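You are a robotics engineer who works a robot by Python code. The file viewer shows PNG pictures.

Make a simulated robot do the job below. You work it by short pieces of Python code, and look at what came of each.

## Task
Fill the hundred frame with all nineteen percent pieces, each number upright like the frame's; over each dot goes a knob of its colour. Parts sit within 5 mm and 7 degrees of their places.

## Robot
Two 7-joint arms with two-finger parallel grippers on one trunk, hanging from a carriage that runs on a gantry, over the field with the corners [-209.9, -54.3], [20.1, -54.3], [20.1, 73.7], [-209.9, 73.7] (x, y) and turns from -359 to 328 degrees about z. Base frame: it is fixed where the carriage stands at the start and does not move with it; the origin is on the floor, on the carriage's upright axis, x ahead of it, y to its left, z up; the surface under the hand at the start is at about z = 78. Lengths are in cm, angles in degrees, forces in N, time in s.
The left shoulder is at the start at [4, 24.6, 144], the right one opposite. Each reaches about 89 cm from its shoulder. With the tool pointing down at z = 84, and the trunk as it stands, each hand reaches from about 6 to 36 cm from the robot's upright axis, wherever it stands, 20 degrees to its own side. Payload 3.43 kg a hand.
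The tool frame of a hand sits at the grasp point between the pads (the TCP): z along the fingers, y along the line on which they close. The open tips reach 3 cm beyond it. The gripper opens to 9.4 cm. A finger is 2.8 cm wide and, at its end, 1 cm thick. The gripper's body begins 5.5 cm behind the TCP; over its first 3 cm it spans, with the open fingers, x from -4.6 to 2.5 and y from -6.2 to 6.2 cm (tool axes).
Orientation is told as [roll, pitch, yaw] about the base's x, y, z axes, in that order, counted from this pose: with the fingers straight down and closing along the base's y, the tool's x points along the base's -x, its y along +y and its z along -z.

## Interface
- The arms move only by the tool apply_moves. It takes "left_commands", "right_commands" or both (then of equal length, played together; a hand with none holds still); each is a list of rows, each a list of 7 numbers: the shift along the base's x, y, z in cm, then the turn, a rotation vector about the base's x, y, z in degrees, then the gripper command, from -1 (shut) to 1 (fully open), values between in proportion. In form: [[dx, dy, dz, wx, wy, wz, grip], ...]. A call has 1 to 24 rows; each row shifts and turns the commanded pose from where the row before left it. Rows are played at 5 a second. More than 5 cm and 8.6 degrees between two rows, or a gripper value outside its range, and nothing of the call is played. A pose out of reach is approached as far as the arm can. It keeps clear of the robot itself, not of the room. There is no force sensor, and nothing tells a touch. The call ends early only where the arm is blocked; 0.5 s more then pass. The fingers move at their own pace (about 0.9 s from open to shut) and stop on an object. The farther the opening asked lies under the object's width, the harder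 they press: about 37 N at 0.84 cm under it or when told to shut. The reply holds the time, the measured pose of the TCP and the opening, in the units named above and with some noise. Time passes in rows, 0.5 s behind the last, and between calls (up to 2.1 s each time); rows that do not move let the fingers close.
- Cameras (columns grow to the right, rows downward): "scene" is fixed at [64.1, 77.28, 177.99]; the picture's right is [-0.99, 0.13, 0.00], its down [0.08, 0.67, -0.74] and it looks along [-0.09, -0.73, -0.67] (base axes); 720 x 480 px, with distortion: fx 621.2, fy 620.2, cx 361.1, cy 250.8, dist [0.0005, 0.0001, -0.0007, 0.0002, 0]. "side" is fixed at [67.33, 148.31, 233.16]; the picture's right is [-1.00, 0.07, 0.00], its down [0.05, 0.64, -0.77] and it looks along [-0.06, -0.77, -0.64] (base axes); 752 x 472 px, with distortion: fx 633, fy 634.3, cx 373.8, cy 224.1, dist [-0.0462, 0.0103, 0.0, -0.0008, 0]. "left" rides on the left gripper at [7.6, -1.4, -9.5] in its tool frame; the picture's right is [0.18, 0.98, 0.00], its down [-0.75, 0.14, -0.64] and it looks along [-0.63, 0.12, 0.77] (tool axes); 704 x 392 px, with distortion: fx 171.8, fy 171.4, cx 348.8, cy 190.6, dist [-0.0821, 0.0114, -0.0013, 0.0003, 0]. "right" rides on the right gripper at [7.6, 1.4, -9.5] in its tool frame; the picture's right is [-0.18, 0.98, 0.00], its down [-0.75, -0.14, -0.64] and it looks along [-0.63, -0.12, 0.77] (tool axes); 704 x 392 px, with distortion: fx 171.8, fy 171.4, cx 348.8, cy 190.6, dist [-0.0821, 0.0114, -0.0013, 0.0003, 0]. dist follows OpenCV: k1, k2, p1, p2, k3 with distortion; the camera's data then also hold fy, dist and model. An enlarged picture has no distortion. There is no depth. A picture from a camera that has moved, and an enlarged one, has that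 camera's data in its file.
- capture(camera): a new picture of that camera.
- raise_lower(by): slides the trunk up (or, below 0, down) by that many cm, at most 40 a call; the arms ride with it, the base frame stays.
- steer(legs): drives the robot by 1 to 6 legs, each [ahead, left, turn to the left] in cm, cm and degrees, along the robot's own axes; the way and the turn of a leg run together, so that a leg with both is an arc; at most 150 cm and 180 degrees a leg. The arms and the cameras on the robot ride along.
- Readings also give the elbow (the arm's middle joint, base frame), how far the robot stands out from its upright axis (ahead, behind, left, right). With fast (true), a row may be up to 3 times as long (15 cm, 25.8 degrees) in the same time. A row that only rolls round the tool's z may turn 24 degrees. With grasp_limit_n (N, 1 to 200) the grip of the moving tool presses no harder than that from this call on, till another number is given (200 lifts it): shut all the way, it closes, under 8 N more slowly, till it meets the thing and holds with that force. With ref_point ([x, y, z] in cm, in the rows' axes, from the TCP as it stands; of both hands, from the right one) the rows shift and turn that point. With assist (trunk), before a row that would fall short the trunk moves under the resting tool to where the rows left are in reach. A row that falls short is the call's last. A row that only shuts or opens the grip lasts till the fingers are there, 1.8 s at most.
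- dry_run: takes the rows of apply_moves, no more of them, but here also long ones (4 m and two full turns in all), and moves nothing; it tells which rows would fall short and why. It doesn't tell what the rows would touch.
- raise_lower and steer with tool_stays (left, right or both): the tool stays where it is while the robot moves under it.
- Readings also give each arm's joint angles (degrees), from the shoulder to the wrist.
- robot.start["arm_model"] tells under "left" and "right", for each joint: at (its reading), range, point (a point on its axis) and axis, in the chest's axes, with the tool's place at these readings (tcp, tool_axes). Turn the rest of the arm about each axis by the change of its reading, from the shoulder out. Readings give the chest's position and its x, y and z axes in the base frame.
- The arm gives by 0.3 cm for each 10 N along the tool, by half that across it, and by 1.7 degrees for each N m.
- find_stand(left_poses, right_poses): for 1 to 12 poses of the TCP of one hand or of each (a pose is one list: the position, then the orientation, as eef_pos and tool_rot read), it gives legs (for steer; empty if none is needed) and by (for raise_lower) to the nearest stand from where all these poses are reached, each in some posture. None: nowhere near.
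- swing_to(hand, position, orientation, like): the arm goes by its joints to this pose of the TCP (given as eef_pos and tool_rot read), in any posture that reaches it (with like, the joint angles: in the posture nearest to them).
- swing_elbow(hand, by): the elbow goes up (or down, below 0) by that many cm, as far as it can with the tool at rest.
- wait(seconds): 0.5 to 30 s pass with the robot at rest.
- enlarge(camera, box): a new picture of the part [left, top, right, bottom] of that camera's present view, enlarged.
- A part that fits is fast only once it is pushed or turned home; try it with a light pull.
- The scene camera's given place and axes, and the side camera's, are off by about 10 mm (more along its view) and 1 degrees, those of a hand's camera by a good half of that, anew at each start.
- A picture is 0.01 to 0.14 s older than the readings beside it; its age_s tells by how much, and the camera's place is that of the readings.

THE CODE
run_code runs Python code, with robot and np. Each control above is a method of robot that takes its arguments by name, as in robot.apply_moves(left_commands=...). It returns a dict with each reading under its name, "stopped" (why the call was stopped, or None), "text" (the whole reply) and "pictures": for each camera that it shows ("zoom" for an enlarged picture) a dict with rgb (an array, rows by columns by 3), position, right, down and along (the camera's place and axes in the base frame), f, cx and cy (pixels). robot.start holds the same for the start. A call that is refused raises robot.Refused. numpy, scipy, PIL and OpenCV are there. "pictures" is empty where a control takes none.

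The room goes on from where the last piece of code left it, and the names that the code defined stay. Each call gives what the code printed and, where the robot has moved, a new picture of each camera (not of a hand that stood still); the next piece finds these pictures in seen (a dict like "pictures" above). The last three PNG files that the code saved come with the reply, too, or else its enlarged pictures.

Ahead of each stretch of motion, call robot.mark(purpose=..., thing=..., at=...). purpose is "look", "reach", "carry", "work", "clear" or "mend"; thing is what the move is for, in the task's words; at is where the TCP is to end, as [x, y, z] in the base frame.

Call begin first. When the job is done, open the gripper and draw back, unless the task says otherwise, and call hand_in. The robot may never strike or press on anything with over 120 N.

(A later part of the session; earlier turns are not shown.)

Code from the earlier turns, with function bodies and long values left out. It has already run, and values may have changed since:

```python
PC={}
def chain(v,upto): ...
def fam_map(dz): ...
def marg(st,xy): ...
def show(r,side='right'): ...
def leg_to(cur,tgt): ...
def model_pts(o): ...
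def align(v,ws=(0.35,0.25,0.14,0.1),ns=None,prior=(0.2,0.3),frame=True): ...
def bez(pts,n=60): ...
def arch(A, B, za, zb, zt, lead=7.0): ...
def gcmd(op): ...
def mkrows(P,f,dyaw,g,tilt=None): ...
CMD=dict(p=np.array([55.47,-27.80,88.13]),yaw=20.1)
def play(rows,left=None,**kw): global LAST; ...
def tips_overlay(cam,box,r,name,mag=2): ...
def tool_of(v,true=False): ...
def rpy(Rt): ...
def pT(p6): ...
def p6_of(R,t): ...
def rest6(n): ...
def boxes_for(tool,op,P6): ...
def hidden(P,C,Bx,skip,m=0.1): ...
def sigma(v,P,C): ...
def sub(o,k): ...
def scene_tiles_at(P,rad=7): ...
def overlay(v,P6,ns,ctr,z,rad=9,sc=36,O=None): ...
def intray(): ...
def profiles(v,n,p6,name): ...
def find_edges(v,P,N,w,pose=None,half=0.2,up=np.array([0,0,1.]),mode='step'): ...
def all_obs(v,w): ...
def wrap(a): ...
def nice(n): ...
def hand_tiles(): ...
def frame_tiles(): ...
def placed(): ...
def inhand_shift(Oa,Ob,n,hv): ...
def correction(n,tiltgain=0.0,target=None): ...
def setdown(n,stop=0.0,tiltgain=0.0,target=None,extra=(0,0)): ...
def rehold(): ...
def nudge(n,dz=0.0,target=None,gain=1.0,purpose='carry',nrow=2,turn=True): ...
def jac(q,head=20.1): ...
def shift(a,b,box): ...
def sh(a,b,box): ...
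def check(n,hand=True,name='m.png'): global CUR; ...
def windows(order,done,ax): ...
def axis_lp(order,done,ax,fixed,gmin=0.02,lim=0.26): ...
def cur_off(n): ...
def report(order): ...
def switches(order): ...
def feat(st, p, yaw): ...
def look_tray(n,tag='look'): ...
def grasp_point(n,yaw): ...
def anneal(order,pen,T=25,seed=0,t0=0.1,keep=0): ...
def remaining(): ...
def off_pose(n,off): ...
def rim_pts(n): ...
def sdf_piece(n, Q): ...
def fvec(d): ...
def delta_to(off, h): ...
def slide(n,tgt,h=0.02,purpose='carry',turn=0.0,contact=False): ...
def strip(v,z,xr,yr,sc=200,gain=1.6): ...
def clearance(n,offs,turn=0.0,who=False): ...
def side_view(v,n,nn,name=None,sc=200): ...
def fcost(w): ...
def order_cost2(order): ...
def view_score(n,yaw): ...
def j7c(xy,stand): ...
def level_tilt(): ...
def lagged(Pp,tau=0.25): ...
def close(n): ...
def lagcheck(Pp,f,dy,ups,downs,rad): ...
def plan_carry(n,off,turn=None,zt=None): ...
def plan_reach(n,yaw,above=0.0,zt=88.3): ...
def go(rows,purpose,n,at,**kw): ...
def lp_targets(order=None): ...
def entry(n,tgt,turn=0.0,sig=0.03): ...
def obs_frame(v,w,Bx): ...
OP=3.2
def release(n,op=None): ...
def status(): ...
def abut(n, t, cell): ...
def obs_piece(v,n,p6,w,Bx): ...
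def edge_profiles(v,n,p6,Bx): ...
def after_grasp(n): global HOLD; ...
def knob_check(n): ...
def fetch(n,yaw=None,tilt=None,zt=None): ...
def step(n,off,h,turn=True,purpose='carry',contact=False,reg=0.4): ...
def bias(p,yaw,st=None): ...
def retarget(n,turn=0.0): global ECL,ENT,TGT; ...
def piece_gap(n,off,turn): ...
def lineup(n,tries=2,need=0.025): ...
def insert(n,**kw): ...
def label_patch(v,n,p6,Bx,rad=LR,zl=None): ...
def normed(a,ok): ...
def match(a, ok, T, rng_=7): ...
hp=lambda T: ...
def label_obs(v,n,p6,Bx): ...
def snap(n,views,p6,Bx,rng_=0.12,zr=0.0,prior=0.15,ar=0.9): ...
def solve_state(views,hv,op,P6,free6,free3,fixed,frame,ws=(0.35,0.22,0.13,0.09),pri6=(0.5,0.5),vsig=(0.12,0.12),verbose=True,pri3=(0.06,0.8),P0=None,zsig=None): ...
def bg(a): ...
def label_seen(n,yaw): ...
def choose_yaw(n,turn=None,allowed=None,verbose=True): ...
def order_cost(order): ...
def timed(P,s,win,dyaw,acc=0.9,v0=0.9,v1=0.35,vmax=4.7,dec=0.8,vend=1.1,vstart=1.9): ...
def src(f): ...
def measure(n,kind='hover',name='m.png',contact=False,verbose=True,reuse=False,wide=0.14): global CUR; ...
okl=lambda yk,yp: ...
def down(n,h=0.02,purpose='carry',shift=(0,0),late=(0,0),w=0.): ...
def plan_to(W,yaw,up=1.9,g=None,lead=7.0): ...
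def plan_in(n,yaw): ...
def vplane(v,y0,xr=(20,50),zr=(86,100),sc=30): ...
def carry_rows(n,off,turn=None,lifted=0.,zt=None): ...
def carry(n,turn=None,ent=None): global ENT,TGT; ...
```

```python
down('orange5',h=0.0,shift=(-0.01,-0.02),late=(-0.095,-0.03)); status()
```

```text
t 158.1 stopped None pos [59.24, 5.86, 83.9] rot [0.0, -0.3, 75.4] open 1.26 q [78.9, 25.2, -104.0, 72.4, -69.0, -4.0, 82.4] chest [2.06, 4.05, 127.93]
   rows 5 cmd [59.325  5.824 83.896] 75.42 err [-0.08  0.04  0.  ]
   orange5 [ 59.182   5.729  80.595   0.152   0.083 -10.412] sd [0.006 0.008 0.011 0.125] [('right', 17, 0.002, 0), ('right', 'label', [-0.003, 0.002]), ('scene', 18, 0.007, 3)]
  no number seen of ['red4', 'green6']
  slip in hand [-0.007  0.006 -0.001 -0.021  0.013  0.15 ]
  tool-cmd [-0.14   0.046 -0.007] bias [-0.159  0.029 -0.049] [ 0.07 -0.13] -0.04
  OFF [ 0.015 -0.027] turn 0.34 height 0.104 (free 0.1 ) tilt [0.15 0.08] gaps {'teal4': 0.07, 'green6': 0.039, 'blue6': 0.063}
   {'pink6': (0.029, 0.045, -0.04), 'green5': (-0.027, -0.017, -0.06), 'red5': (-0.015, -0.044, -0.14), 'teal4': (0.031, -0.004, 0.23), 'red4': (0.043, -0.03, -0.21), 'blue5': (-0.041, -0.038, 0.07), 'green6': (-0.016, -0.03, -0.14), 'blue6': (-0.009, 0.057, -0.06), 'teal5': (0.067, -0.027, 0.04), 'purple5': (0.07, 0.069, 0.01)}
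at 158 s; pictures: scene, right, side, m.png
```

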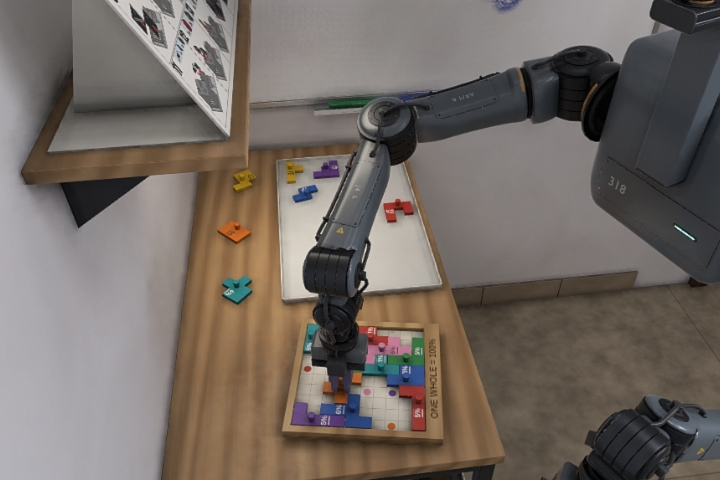

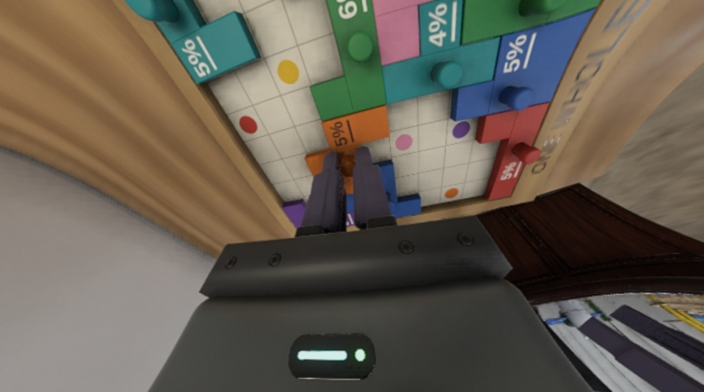

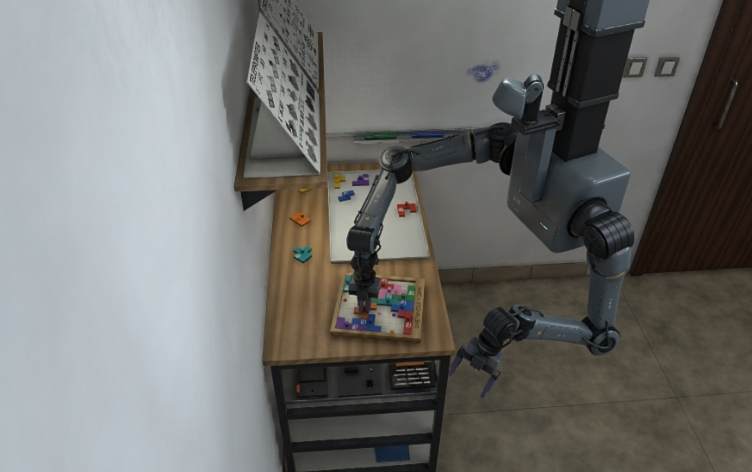

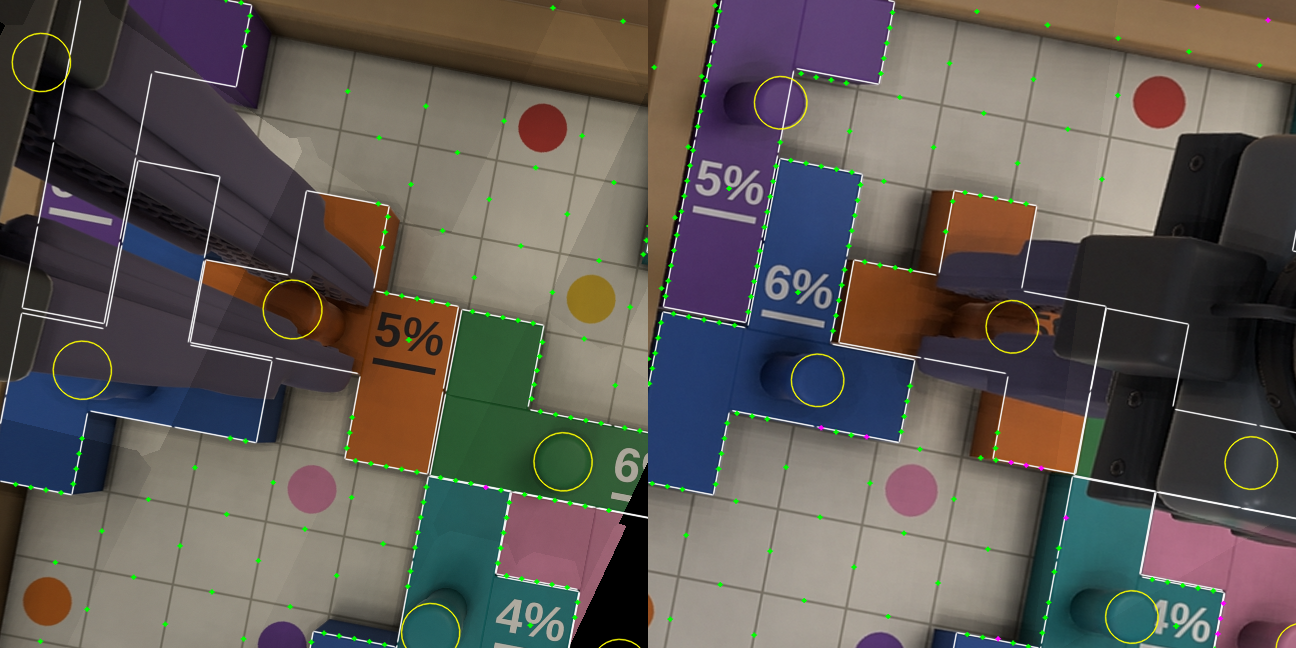

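```python
def release(n,op=None,up=0.):
    rows=[[0,0,0,0,0,0,gcmd(op or OP)]]+([[0,0,up*a,0,0,0,gcmd(op or OP)] for a in (0.5,0.5)] if up else [])
    robot.mark(purpose='clear',thing=nice(n),at=[round(float(a),2) for a in CMD['p']+[0,0,up]])
    play(rows); PC[n]['held']=False; PC[n]['placed']=True; PC[n]['pose']=CUR['p6'][[0,1,5]].copy()
    measure(n,kind='again'); status()
def plan_reach(n,yaw,above=0.0,zt=88.3):
    A=CMD['p']; B=grasp_point(n,yaw)+[0,0,above]; dy=yaw-CMD['yaw']; risen=A[2]>85.6
    P,s,win=arch(A,B,A[2]+(0.01 if risen else 1.9),B[2]+3.0,max(zt,A[2]+0.5))
    Pp,f=timed(P,s,win,dy,vend=1.15,**(dict(v0=1.9,acc=1.3,vmax=4.9,dec=0.9) if risen else dict(vstart=1.6))); print('rows',len(Pp)-1,'lag',lagcheck(Pp,f,dy,() if risen else (1.3,),(1.25,),0))
    return mkrows(Pp,f,dy,gcmd(OP)),B
def fetch(n,yaw):
    rows,B=plan_reach(n,yaw); assert len(rows)<=24
    go(rows,'reach',n,B); knob_check(n); close(n)
release('orange5',up=2.2); assert abs(CUR['zfree'])<0.15
report(remaining()); choose_yaw('pink5',allowed=okl)
rows,B=plan_reach('pink5',221); print(np.array(rows).round(1)); print(robot.dry_run(right_commands=rows[:24])['text'])
```

```text
t 159.5 stopped None pos [59.18, 5.88, 85.94] rot [-0.1, 0.3, 75.4] open 3.15 q [82.3, 25.8, -104.9, 75.2, -70.9, -2.3, 84.7] chest [2.05, 3.96, 127.65]
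   rows 3 cmd [59.325  5.824 86.096] 75.42 err [-0.14  0.06 -0.16]
   orange5 [ 59.179   5.791  80.491   0.001   0.    -10.559] sd [0.004 0.004 0.003 0.085] [('right', 37, 0.004, 0), ('right', 'label', [-0.001, 0.0]), ('scene', 29, 0.008, 2), ('scene', 'label', [0.002, 0.011])]
  no number seen of ['red4']
  tool-cmd [-0.143  0.058  0.036] bias [-0.159  0.029 -0.049] [-0.02  0.34] -0.05
  OFF [-0.     0.033] turn 0.19 height -0.0 (free 0.0 ) tilt [0. 0.] gaps {'teal4': 0.085, 'green6': 0.112, 'blue6': 0.056}
   {'pink6': (0.028, 0.045, -0.02), 'green5': (-0.028, -0.016, -0.04), 'red5': (-0.012, -0.044, -0.09), 'orange5': (-0.0, 0.033, 0.19), 'teal4': (0.029, -0.005, 0.25), 'red4': (0.043, -0.03, -0.21), 'blue5': (-0.043, -0.037, 0.08), 'green6': (-0.018, -0.034, -0.13), 'blue6': (-0.008, 0.056, -0.03), 'teal5': (0.068, -0.029, 0.07), 'purple5': (0.067, 0.07, -0.02)}
   pink5 [ 0.032 -0.   ] [9.0, 0.14]
   teal6 [-0. -0.] [0.17, 0.14]
   blue4 [ 0.003 -0.034] [0.15, 0.11]
   yellow5 [-0. -0.] [0.18, 0.14]
   yellow6 [-0. -0.] [0.21, 0.12]
   red6 [-0. -0.] [0.17, 0.12]
   orange6 [-0.    0.04] [0.12, 9.0]
   purple6 [-0. -0.] [0.16, 0.16]
c 78 170 [(221, 210, 0.017, 0.6, 0.7), (206, 195, 0.017, 0.4, 0.7), (191, 180, 0.014, 0.2, 0.7)]
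rows 25 lag [0.2]
[[-0.3 -1.6  1.6  0.   0.   0.7 -0.3]
 [-0.6 -3.6  0.5  0.   0.   3.5 -0.3]
 [-0.7 -4.2  0.   0.   0.   7.7 -0.3]
 [-0.7 -3.9  0.   0.   0.   8.1 -0.3]
 [-0.7 -3.9  0.   0.   0.   8.1 -0.3]
 [-0.7 -3.9  0.   0.   0.   8.1 -0.3]
 [-0.7 -3.9  0.   0.   0.   8.1 -0.3]
 [-0.7 -3.9  0.   0.   0.   8.1 -0.3]
 [-0.7 -3.9  0.   0.   0.   8.1 -0.3]
 [-0.7 -3.9 -0.   0.   0.   8.1 -0.3]
 [-0.7 -3.9  0.   0.   0.   8.1 -0.3]
 [-0.7 -3.9  0.   0.   0.   8.1 -0.3]
 [-0.7 -3.9  0.   0.   0.   8.1 -0.3]
 [-0.7 -3.9  0.   0.   0.   8.1 -0.3]
 [-0.7 -3.9  0.   0.   0.   8.1 -0.3]
 [-0.7 -3.9 -0.   0.   0.   8.1 -0.3]
 [-0.7 -3.9  0.   0.   0.   8.1 -0.3]
 [-0.7 -3.9  0.   0.   0.   8.1 -0.3]
 [-0.6 -3.8 -0.   0.   0.   7.  -0.3]
 [-0.5 -3.  -0.4  0.   0.   3.3 -0.3]
 [-0.3 -2.  -0.9  0.   0.   1.1 -0.3]
 [-0.1 -0.5 -1.3  0.   0.   0.2 -0.3]
 [ 0.   0.  -1.1  0.   0.   0.  -0.3]
 [ 0.   0.  -1.1  0.   0.   0.  -0.3]
 [ 0.   0.  -0.6  0.   0.   0.  -0.3]]
every row is in reach
at 160 s; pictures: scene, right, side, m.png
```

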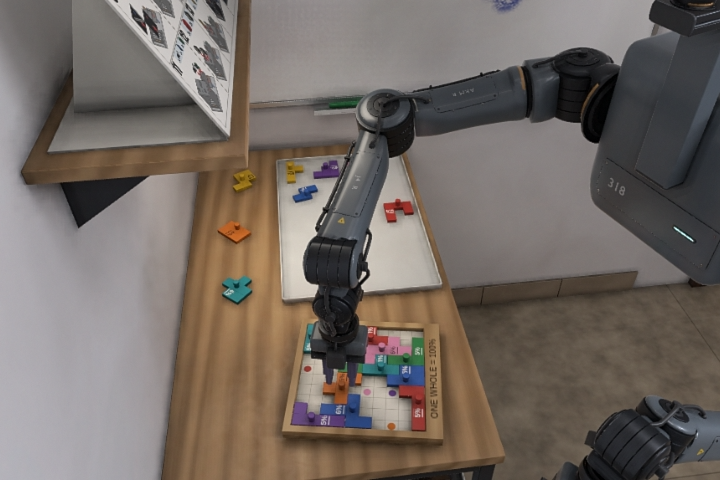

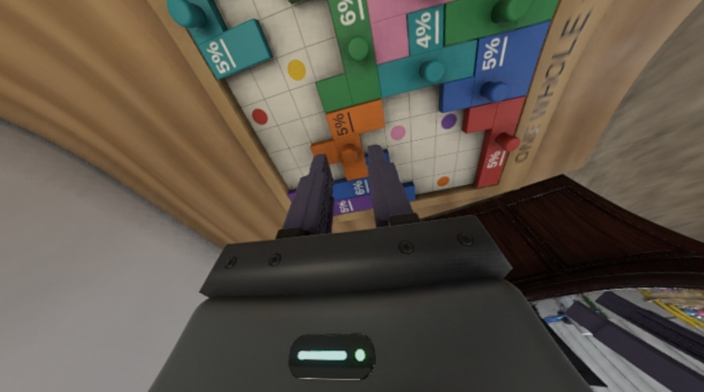

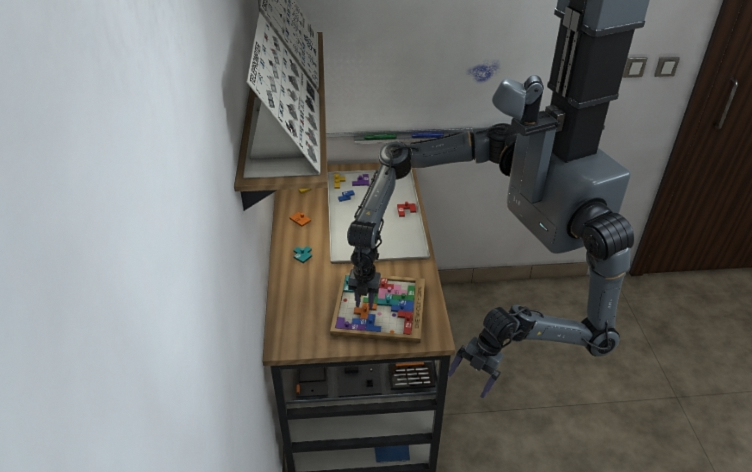

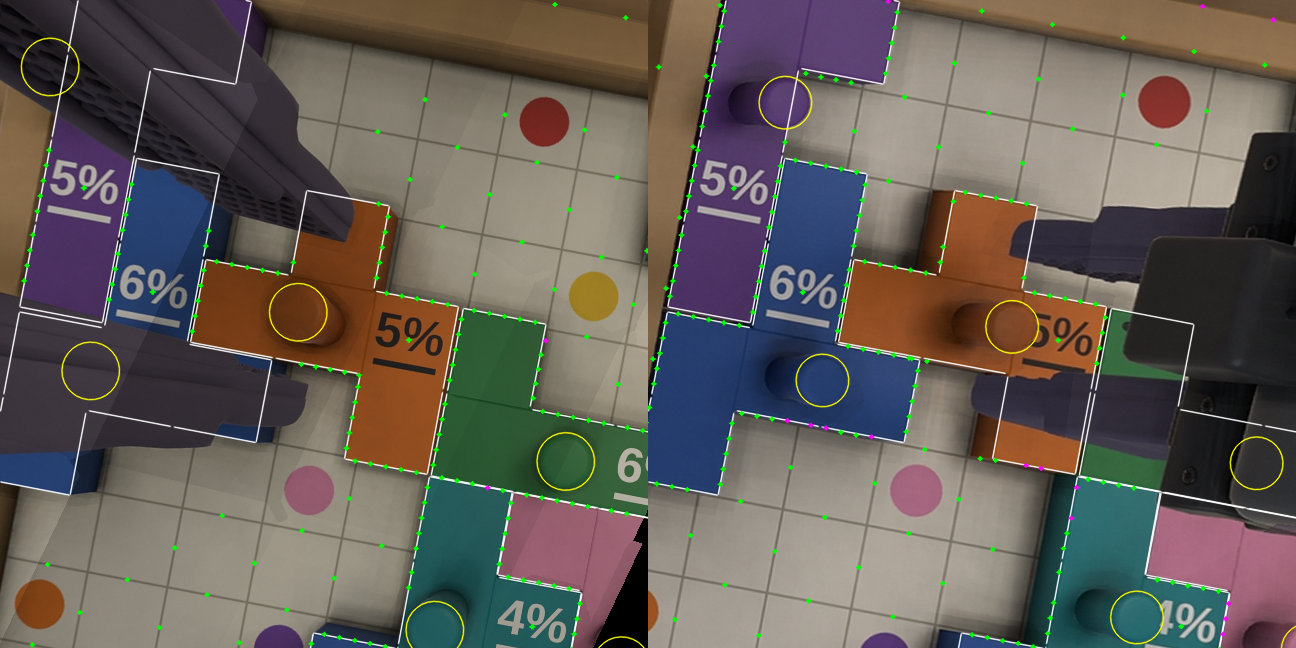

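```python
for yw in (220,218,216,214,212):
    rows,B=plan_reach('pink5',yw)
    if len(rows)<=24: break
print(yw,B); fetch('pink5',yw)
```

```text
rows 25 lag [0.2]
rows 24 lag [0.22]
218 [ 46.393 -70.868  82.917]
rows 24 lag [0.22]
t 164.8 stopped None pos [46.33, -70.88, 82.98] rot [-0.1, 0.1, -142.5] open 3.15 q [56.6, 82.0, -122.4, 36.2, -34.7, 43.6, -128.2] chest [2.0, 4.03, 127.88]
   rows 24 cmd [ 46.393 -70.868  82.917] 218.0 err [-0.06 -0.01  0.06]
  knob in the tool [ 0.082 -0.049  3.431] edge points 38
t 166.3 stopped None pos [46.33, -70.88, 82.98] rot [-0.1, 0.1, -142.5] open 1.24 q [56.6, 82.0, -122.4, 36.2, -34.6, 43.6, -128.2] chest [2.0, 4.03, 127.88]
   rows 1 cmd [ 46.393 -70.868  82.917] 218.0 err [-0.06 -0.01  0.06]
   pink5 [ 46.345 -70.76   79.495  -0.021   0.003   0.024] sd [0.009 0.008 0.003 0.134] [('right', 36, 0.01, 0), ('right', 'label', [0.003, 0.0]), ('scene', 31, 0.007, 3), ('scene', 'label', [-0.004, 0.005])]
  moved by grasp [ 0.019 -0.035  0.147] in hand [ 0.085 -0.05   3.453] tool-cmd [-0.087  0.009  0.031] [-0.067  0.119] -0.4 ref pts 32
at 166 s; pictures: scene, right, side, g.png
```

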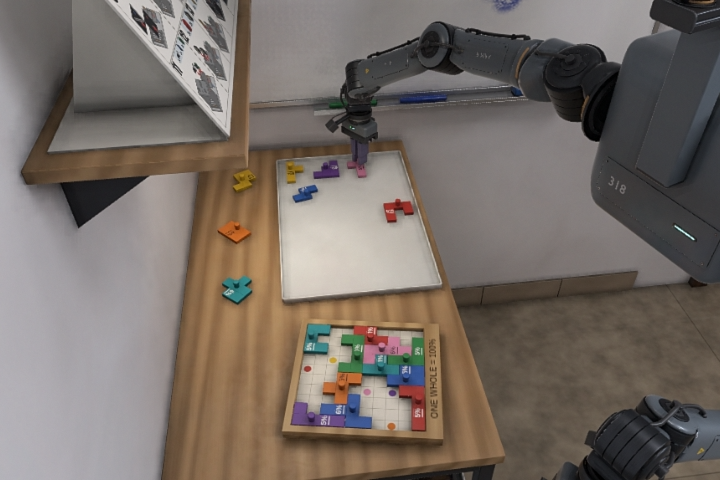

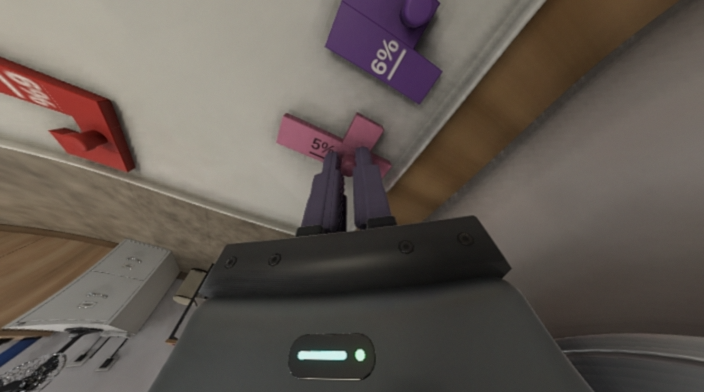

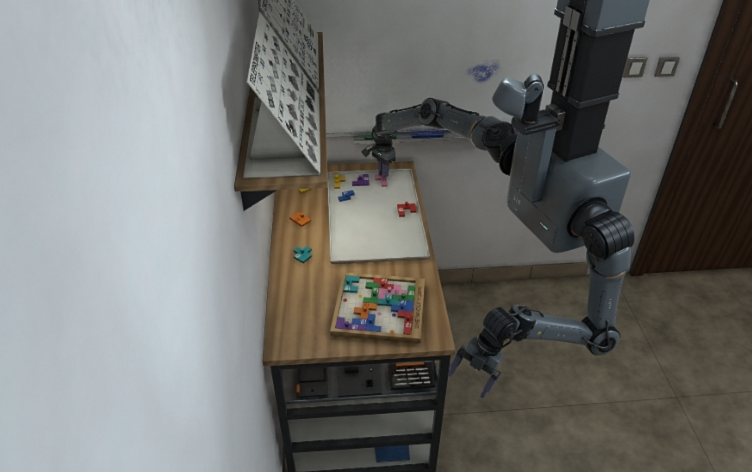

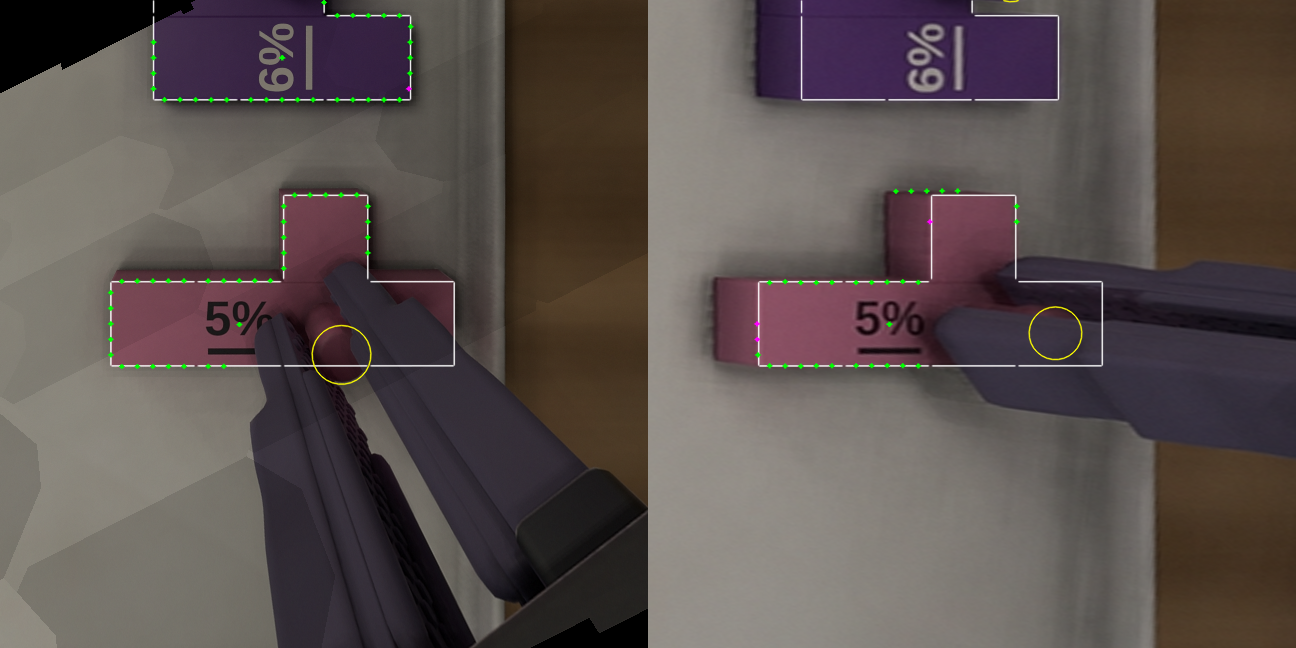

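```python
carry('pink5',ent=(-0.09,0.04))
```

```text
rows 25 lag [0.   0.09 0.25]
rows 21 lag [0.3]
t 167.3 stopped None pos [46.26, -70.9, 86.92] rot [-0.1, 0.1, -142.5] open 1.24 q [68.4, 86.2, -121.1, 37.8, -50.1, 37.9, -141.2] chest [2.0, 4.03, 127.87]
   rows 3 cmd [ 46.393 -70.868  86.917] 218.0 err [-0.13 -0.03  0.  ]
t 171.9 stopped None pos [54.26, 6.58, 85.66] rot [-0.1, 0.0, -153.1] open 1.24 q [82.5, 27.2, -107.1, 86.2, -69.0, -5.3, -37.9] chest [2.0, 4.04, 127.86]
   rows 21 cmd [54.391  6.593 85.688] 207.22 err [-0.13 -0.01 -0.03]
   pink5 [ 54.278   6.664  82.161  -0.065   0.198 -10.719] sd [0.007 0.005 0.009 0.132] [('right', 36, 0.008, 1), ('right', 'label', [0.002, 0.0]), ('scene', 37, 0.006, 6), ('scene', 'label', [-0.001, 0.009])]
  no number seen of ['pink6', 'teal4']
  slip in hand [ 0.006  0.001 -0.005 -0.013  0.197 -0.123]
  tool-cmd [-0.178 -0.018 -0.069] bias [-0.072  0.027 -0.045] [-0.03  0.12] -0.25
  OFF [-0.178 -0.025] turn 0.03 height 1.67 (free 1.67 ) tilt [-0.06  0.2 ] gaps {'orange5': 0.016, 'teal4': 0.028, 'green6': 0.239, 'blue6': 0.136}
target [ 0.023 -0.   ] entry [-0.03  0.03] p 0.981 clear 0.069
at 172 s; pictures: scene, right, side, m.png
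```

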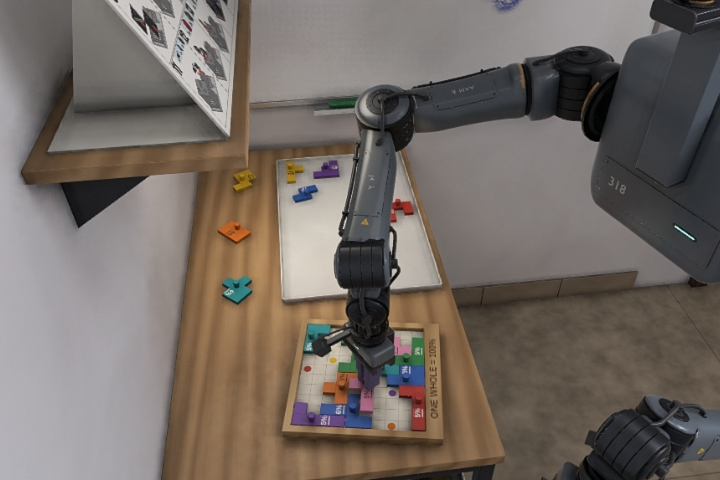

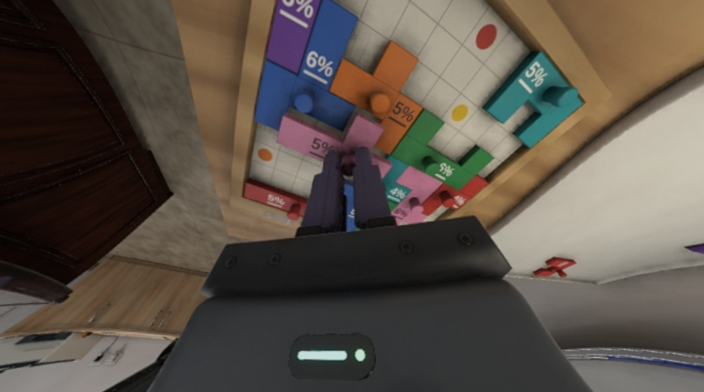

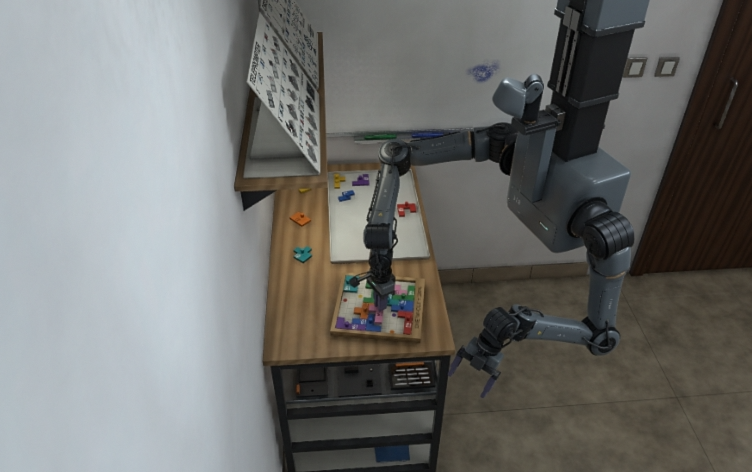

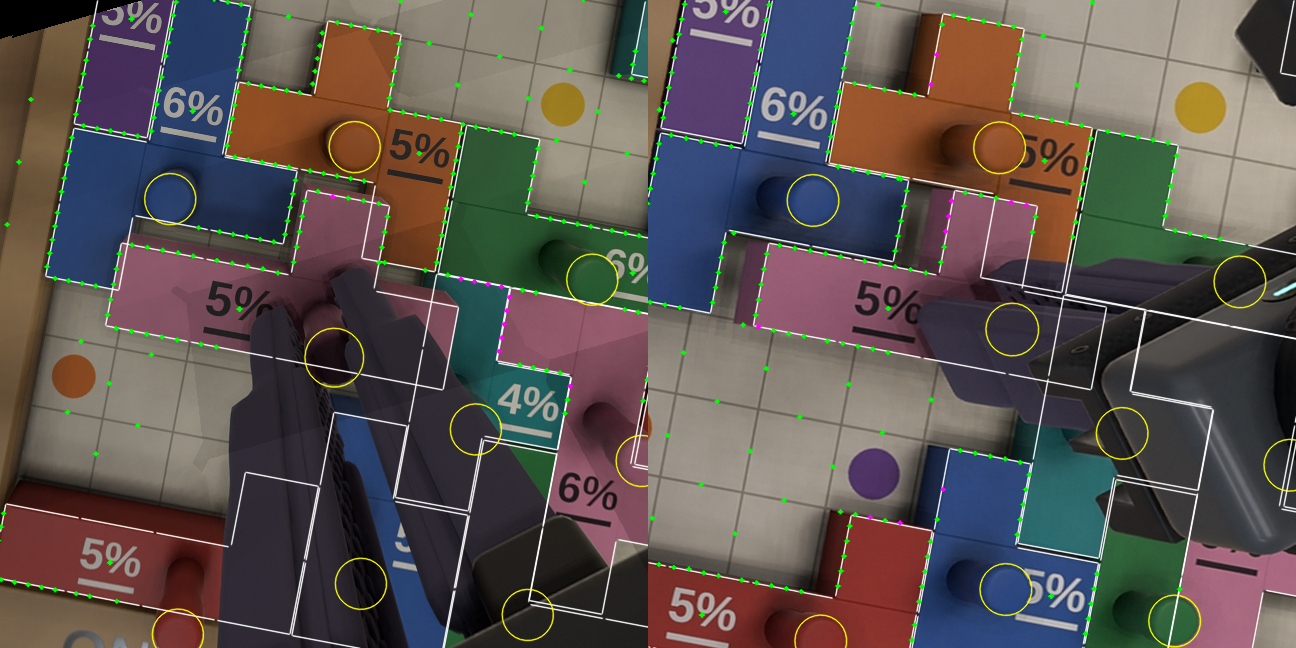

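```python
step('pink5',np.array([-0.10,0.02]),1.18,reg=0.); retarget('pink5')
```

```text
step [ 0.085  0.029 -0.49 ] 0.0
t 172.8 stopped None pos [54.55, 6.72, 85.13] rot [-0.1, 0.0, -153.1] open 1.24 q [82.0, 26.9, -107.3, 85.2, -68.5, -5.4, -38.5] chest [2.0, 4.03, 127.86]
   rows 3 cmd [54.476  6.623 85.198] 207.22 err [ 0.07  0.1  -0.07]
   pink5 [ 54.468   6.687  81.677   0.059   0.269 -10.681] sd [0.007 0.005 0.009 0.126] [('right', 36, 0.004, 1), ('right', 'label', [0.006, 0.005]), ('scene', 35, 0.01, 4), ('scene', 'label', [-0.0, -0.001])]
  no number seen of ['pink6', 'teal4', 'red4']
  slip in hand [ 0.001 -0.008  0.003  0.128  0.07   0.054]
  tool-cmd [-0.075 -0.018 -0.064] bias [-0.115 -0.017 -0.028] [-0.03  0.12] -0.27
  OFF [0.004 0.034] turn 0.07 height 1.186 (free 1.2 ) tilt [0.06 0.27] gaps {'orange5': 0.05, 'teal4': 0.086, 'green6': 0.14, 'blue6': 0.043}
target [ 0.021 -0.   ] entry [-0.03  0.03] p 0.982 clear 0.071
at 173 s; pictures: scene, right, side, m.png
```

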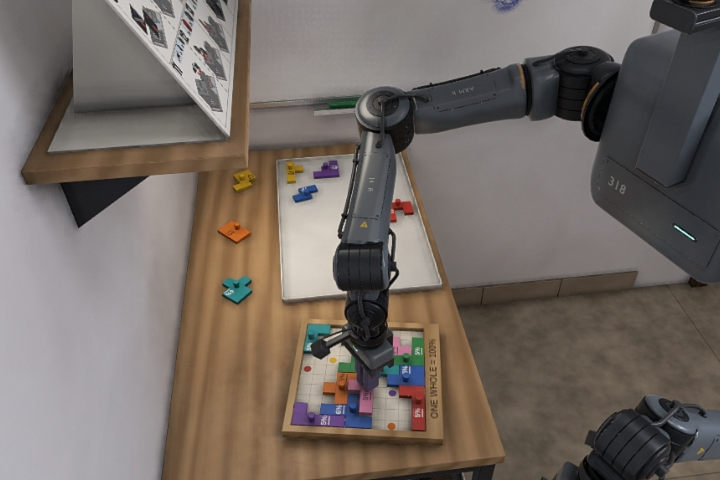

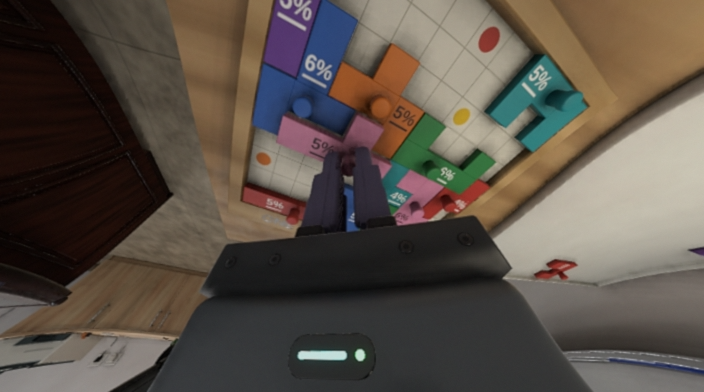

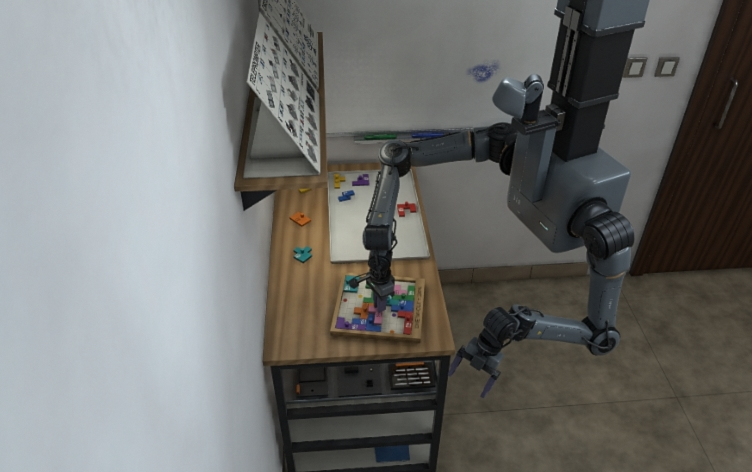

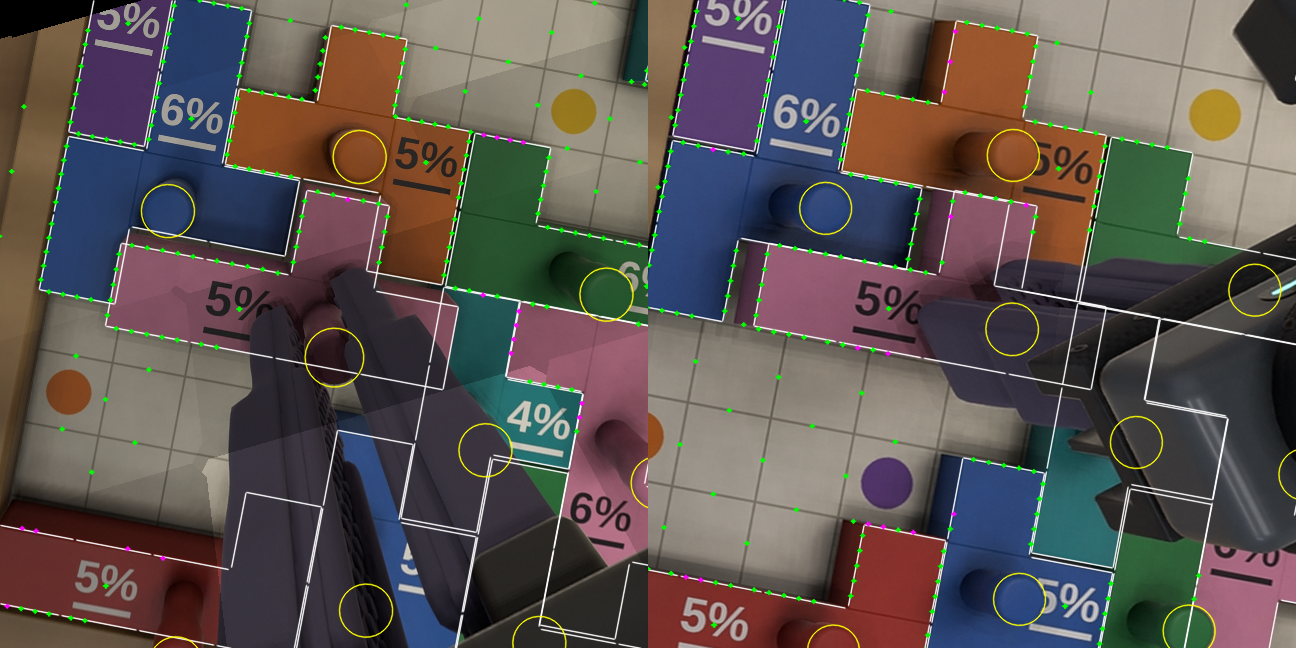

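```python
down('pink5',h=0.01,shift=(-0.02,0.0),late=(0.06,-0.08)); status()
```

```text
t 174.1 stopped None pos [54.49, 6.62, 84.06] rot [-0.1, 0.1, -153.1] open 1.24 q [80.9, 26.6, -107.8, 84.2, -67.4, -5.9, -39.2] chest [2.0, 4.03, 127.86]
   rows 5 cmd [54.501  6.537 84.022] 207.22 err [-0.01  0.08  0.04]
   pink5 [ 54.399   6.62   80.546   0.002   0.362 -10.617] sd [0.008 0.005 0.009 0.141] [('right', 16, 0.008, 0), ('right', 'label', [0.005, 0.001]), ('scene', 27, 0.007, 3), ('scene', 'label', [0.001, 0.009])]
  no number seen of ['pink6', 'teal4', 'red4']
  slip in hand [-0.002  0.005 -0.007 -0.085  0.071  0.045]
  tool-cmd [-0.165 -0.006 -0.012] bias [-0.065 -0.017 -0.027] [-0.07  0.1 ] -0.25
  OFF [-0.051 -0.046] turn 0.13 height 0.055 (free 0.04 ) tilt [0.   0.36] gaps {'orange5': 0.003, 'teal4': 0.008, 'green6': 0.11, 'blue6': 0.101}
   {'pink6': (0.028, 0.044, -0.03), 'green5': (-0.029, -0.013, -0.04), 'red5': (-0.01, -0.042, -0.24), 'orange5': (-0.001, 0.025, 0.28), 'teal4': (0.028, -0.006, 0.25), 'red4': (0.042, -0.03, -0.23), 'blue5': (-0.043, -0.037, 0.09), 'green6': (-0.017, -0.041, -0.17), 'blue6': (-0.008, 0.054, -0.07), 'teal5': (0.066, -0.034, 0.08), 'purple5': (0.066, 0.067, -0.06)}
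at 174 s; pictures: scene, right, side, m.png
```

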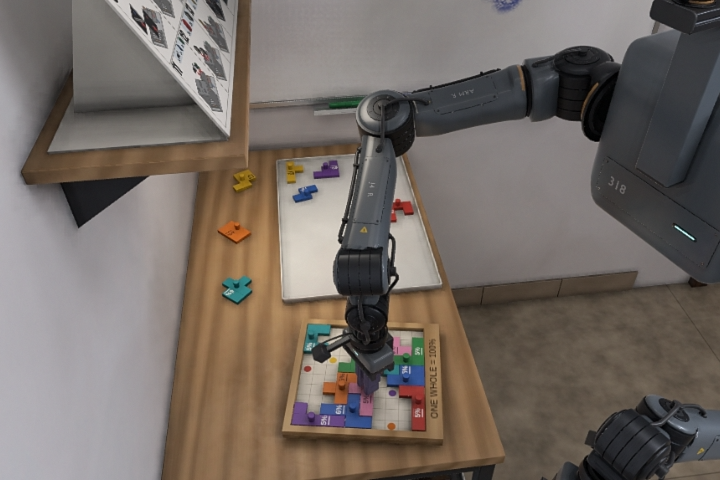

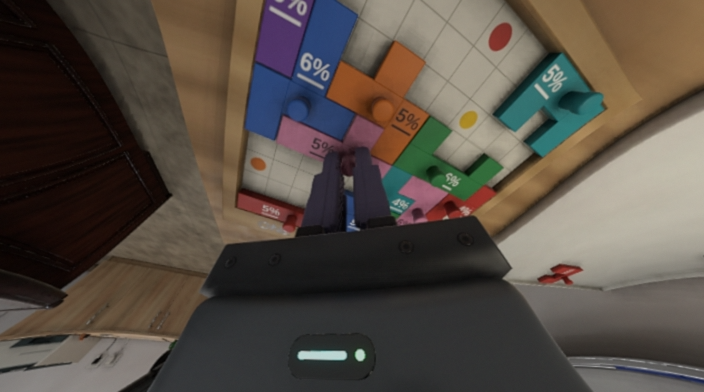

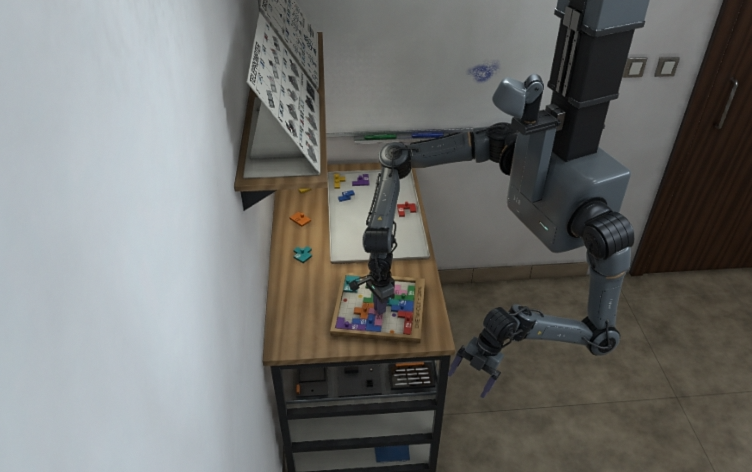

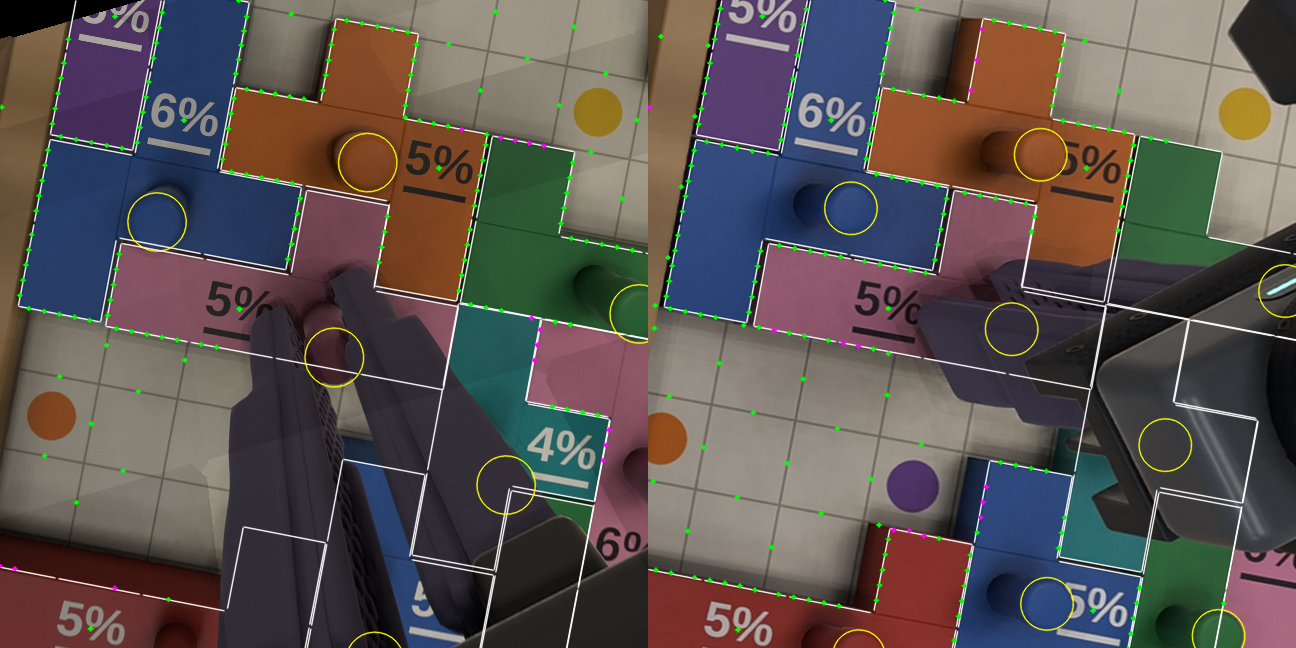

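```python
step('pink5',CUR['off']+[0.075,-0.005],0.015,reg=0.,contact=True); status()
```

```text
step [ 0.073 -0.019 -0.04 ] 0.0
t 174.8 stopped None pos [54.41, 6.59, 84.04] rot [-0.1, 0.1, -153.1] open 1.24 q [80.9, 26.6, -107.8, 84.0, -67.3, -5.8, -39.3] chest [2.0, 4.03, 127.86]
   rows 3 cmd [54.573  6.518 83.982] 207.22 err [-0.16  0.07  0.06]
   pink5 [ 54.5     6.602  80.526   0.024   0.386 -10.738] sd [0.008 0.006 0.009 0.149] [('right', 15, 0.005, 0), ('right', 'label', [0.005, 0.001]), ('scene', 25, 0.008, 4), ('scene', 'label', [0.006, 0.007])]
  no number seen of ['pink6', 'teal4', 'red4']
  slip in hand [-0.005  0.001 -0.002  0.044  0.031 -0.119]
  tool-cmd [-0.129 -0.006  0.013] bias [-0.065 -0.017 -0.027] [-0.06  0.1 ] -0.26
  OFF [ 0.053 -0.045] turn 0.01 height 0.035 (free 0.04 ) tilt [0.02 0.39] gaps {'orange5': 0.006, 'teal4': 0.006, 'green6': 0.054, 'blue6': 0.006}
   {'pink6': (0.028, 0.044, -0.03), 'green5': (-0.029, -0.013, -0.04), 'red5': (-0.009, -0.041, -0.3), 'orange5': (0.006, 0.016, 0.32), 'teal4': (0.029, -0.007, 0.24), 'red4': (0.042, -0.03, -0.23), 'blue5': (-0.042, -0.037, 0.09), 'green6': (-0.018, -0.042, -0.17), 'blue6': (-0.001, 0.054, 0.03), 'teal5': (0.066, -0.034, 0.08), 'purple5': (0.067, 0.066, -0.07)}
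at 175 s; pictures: scene, side, m.png
```

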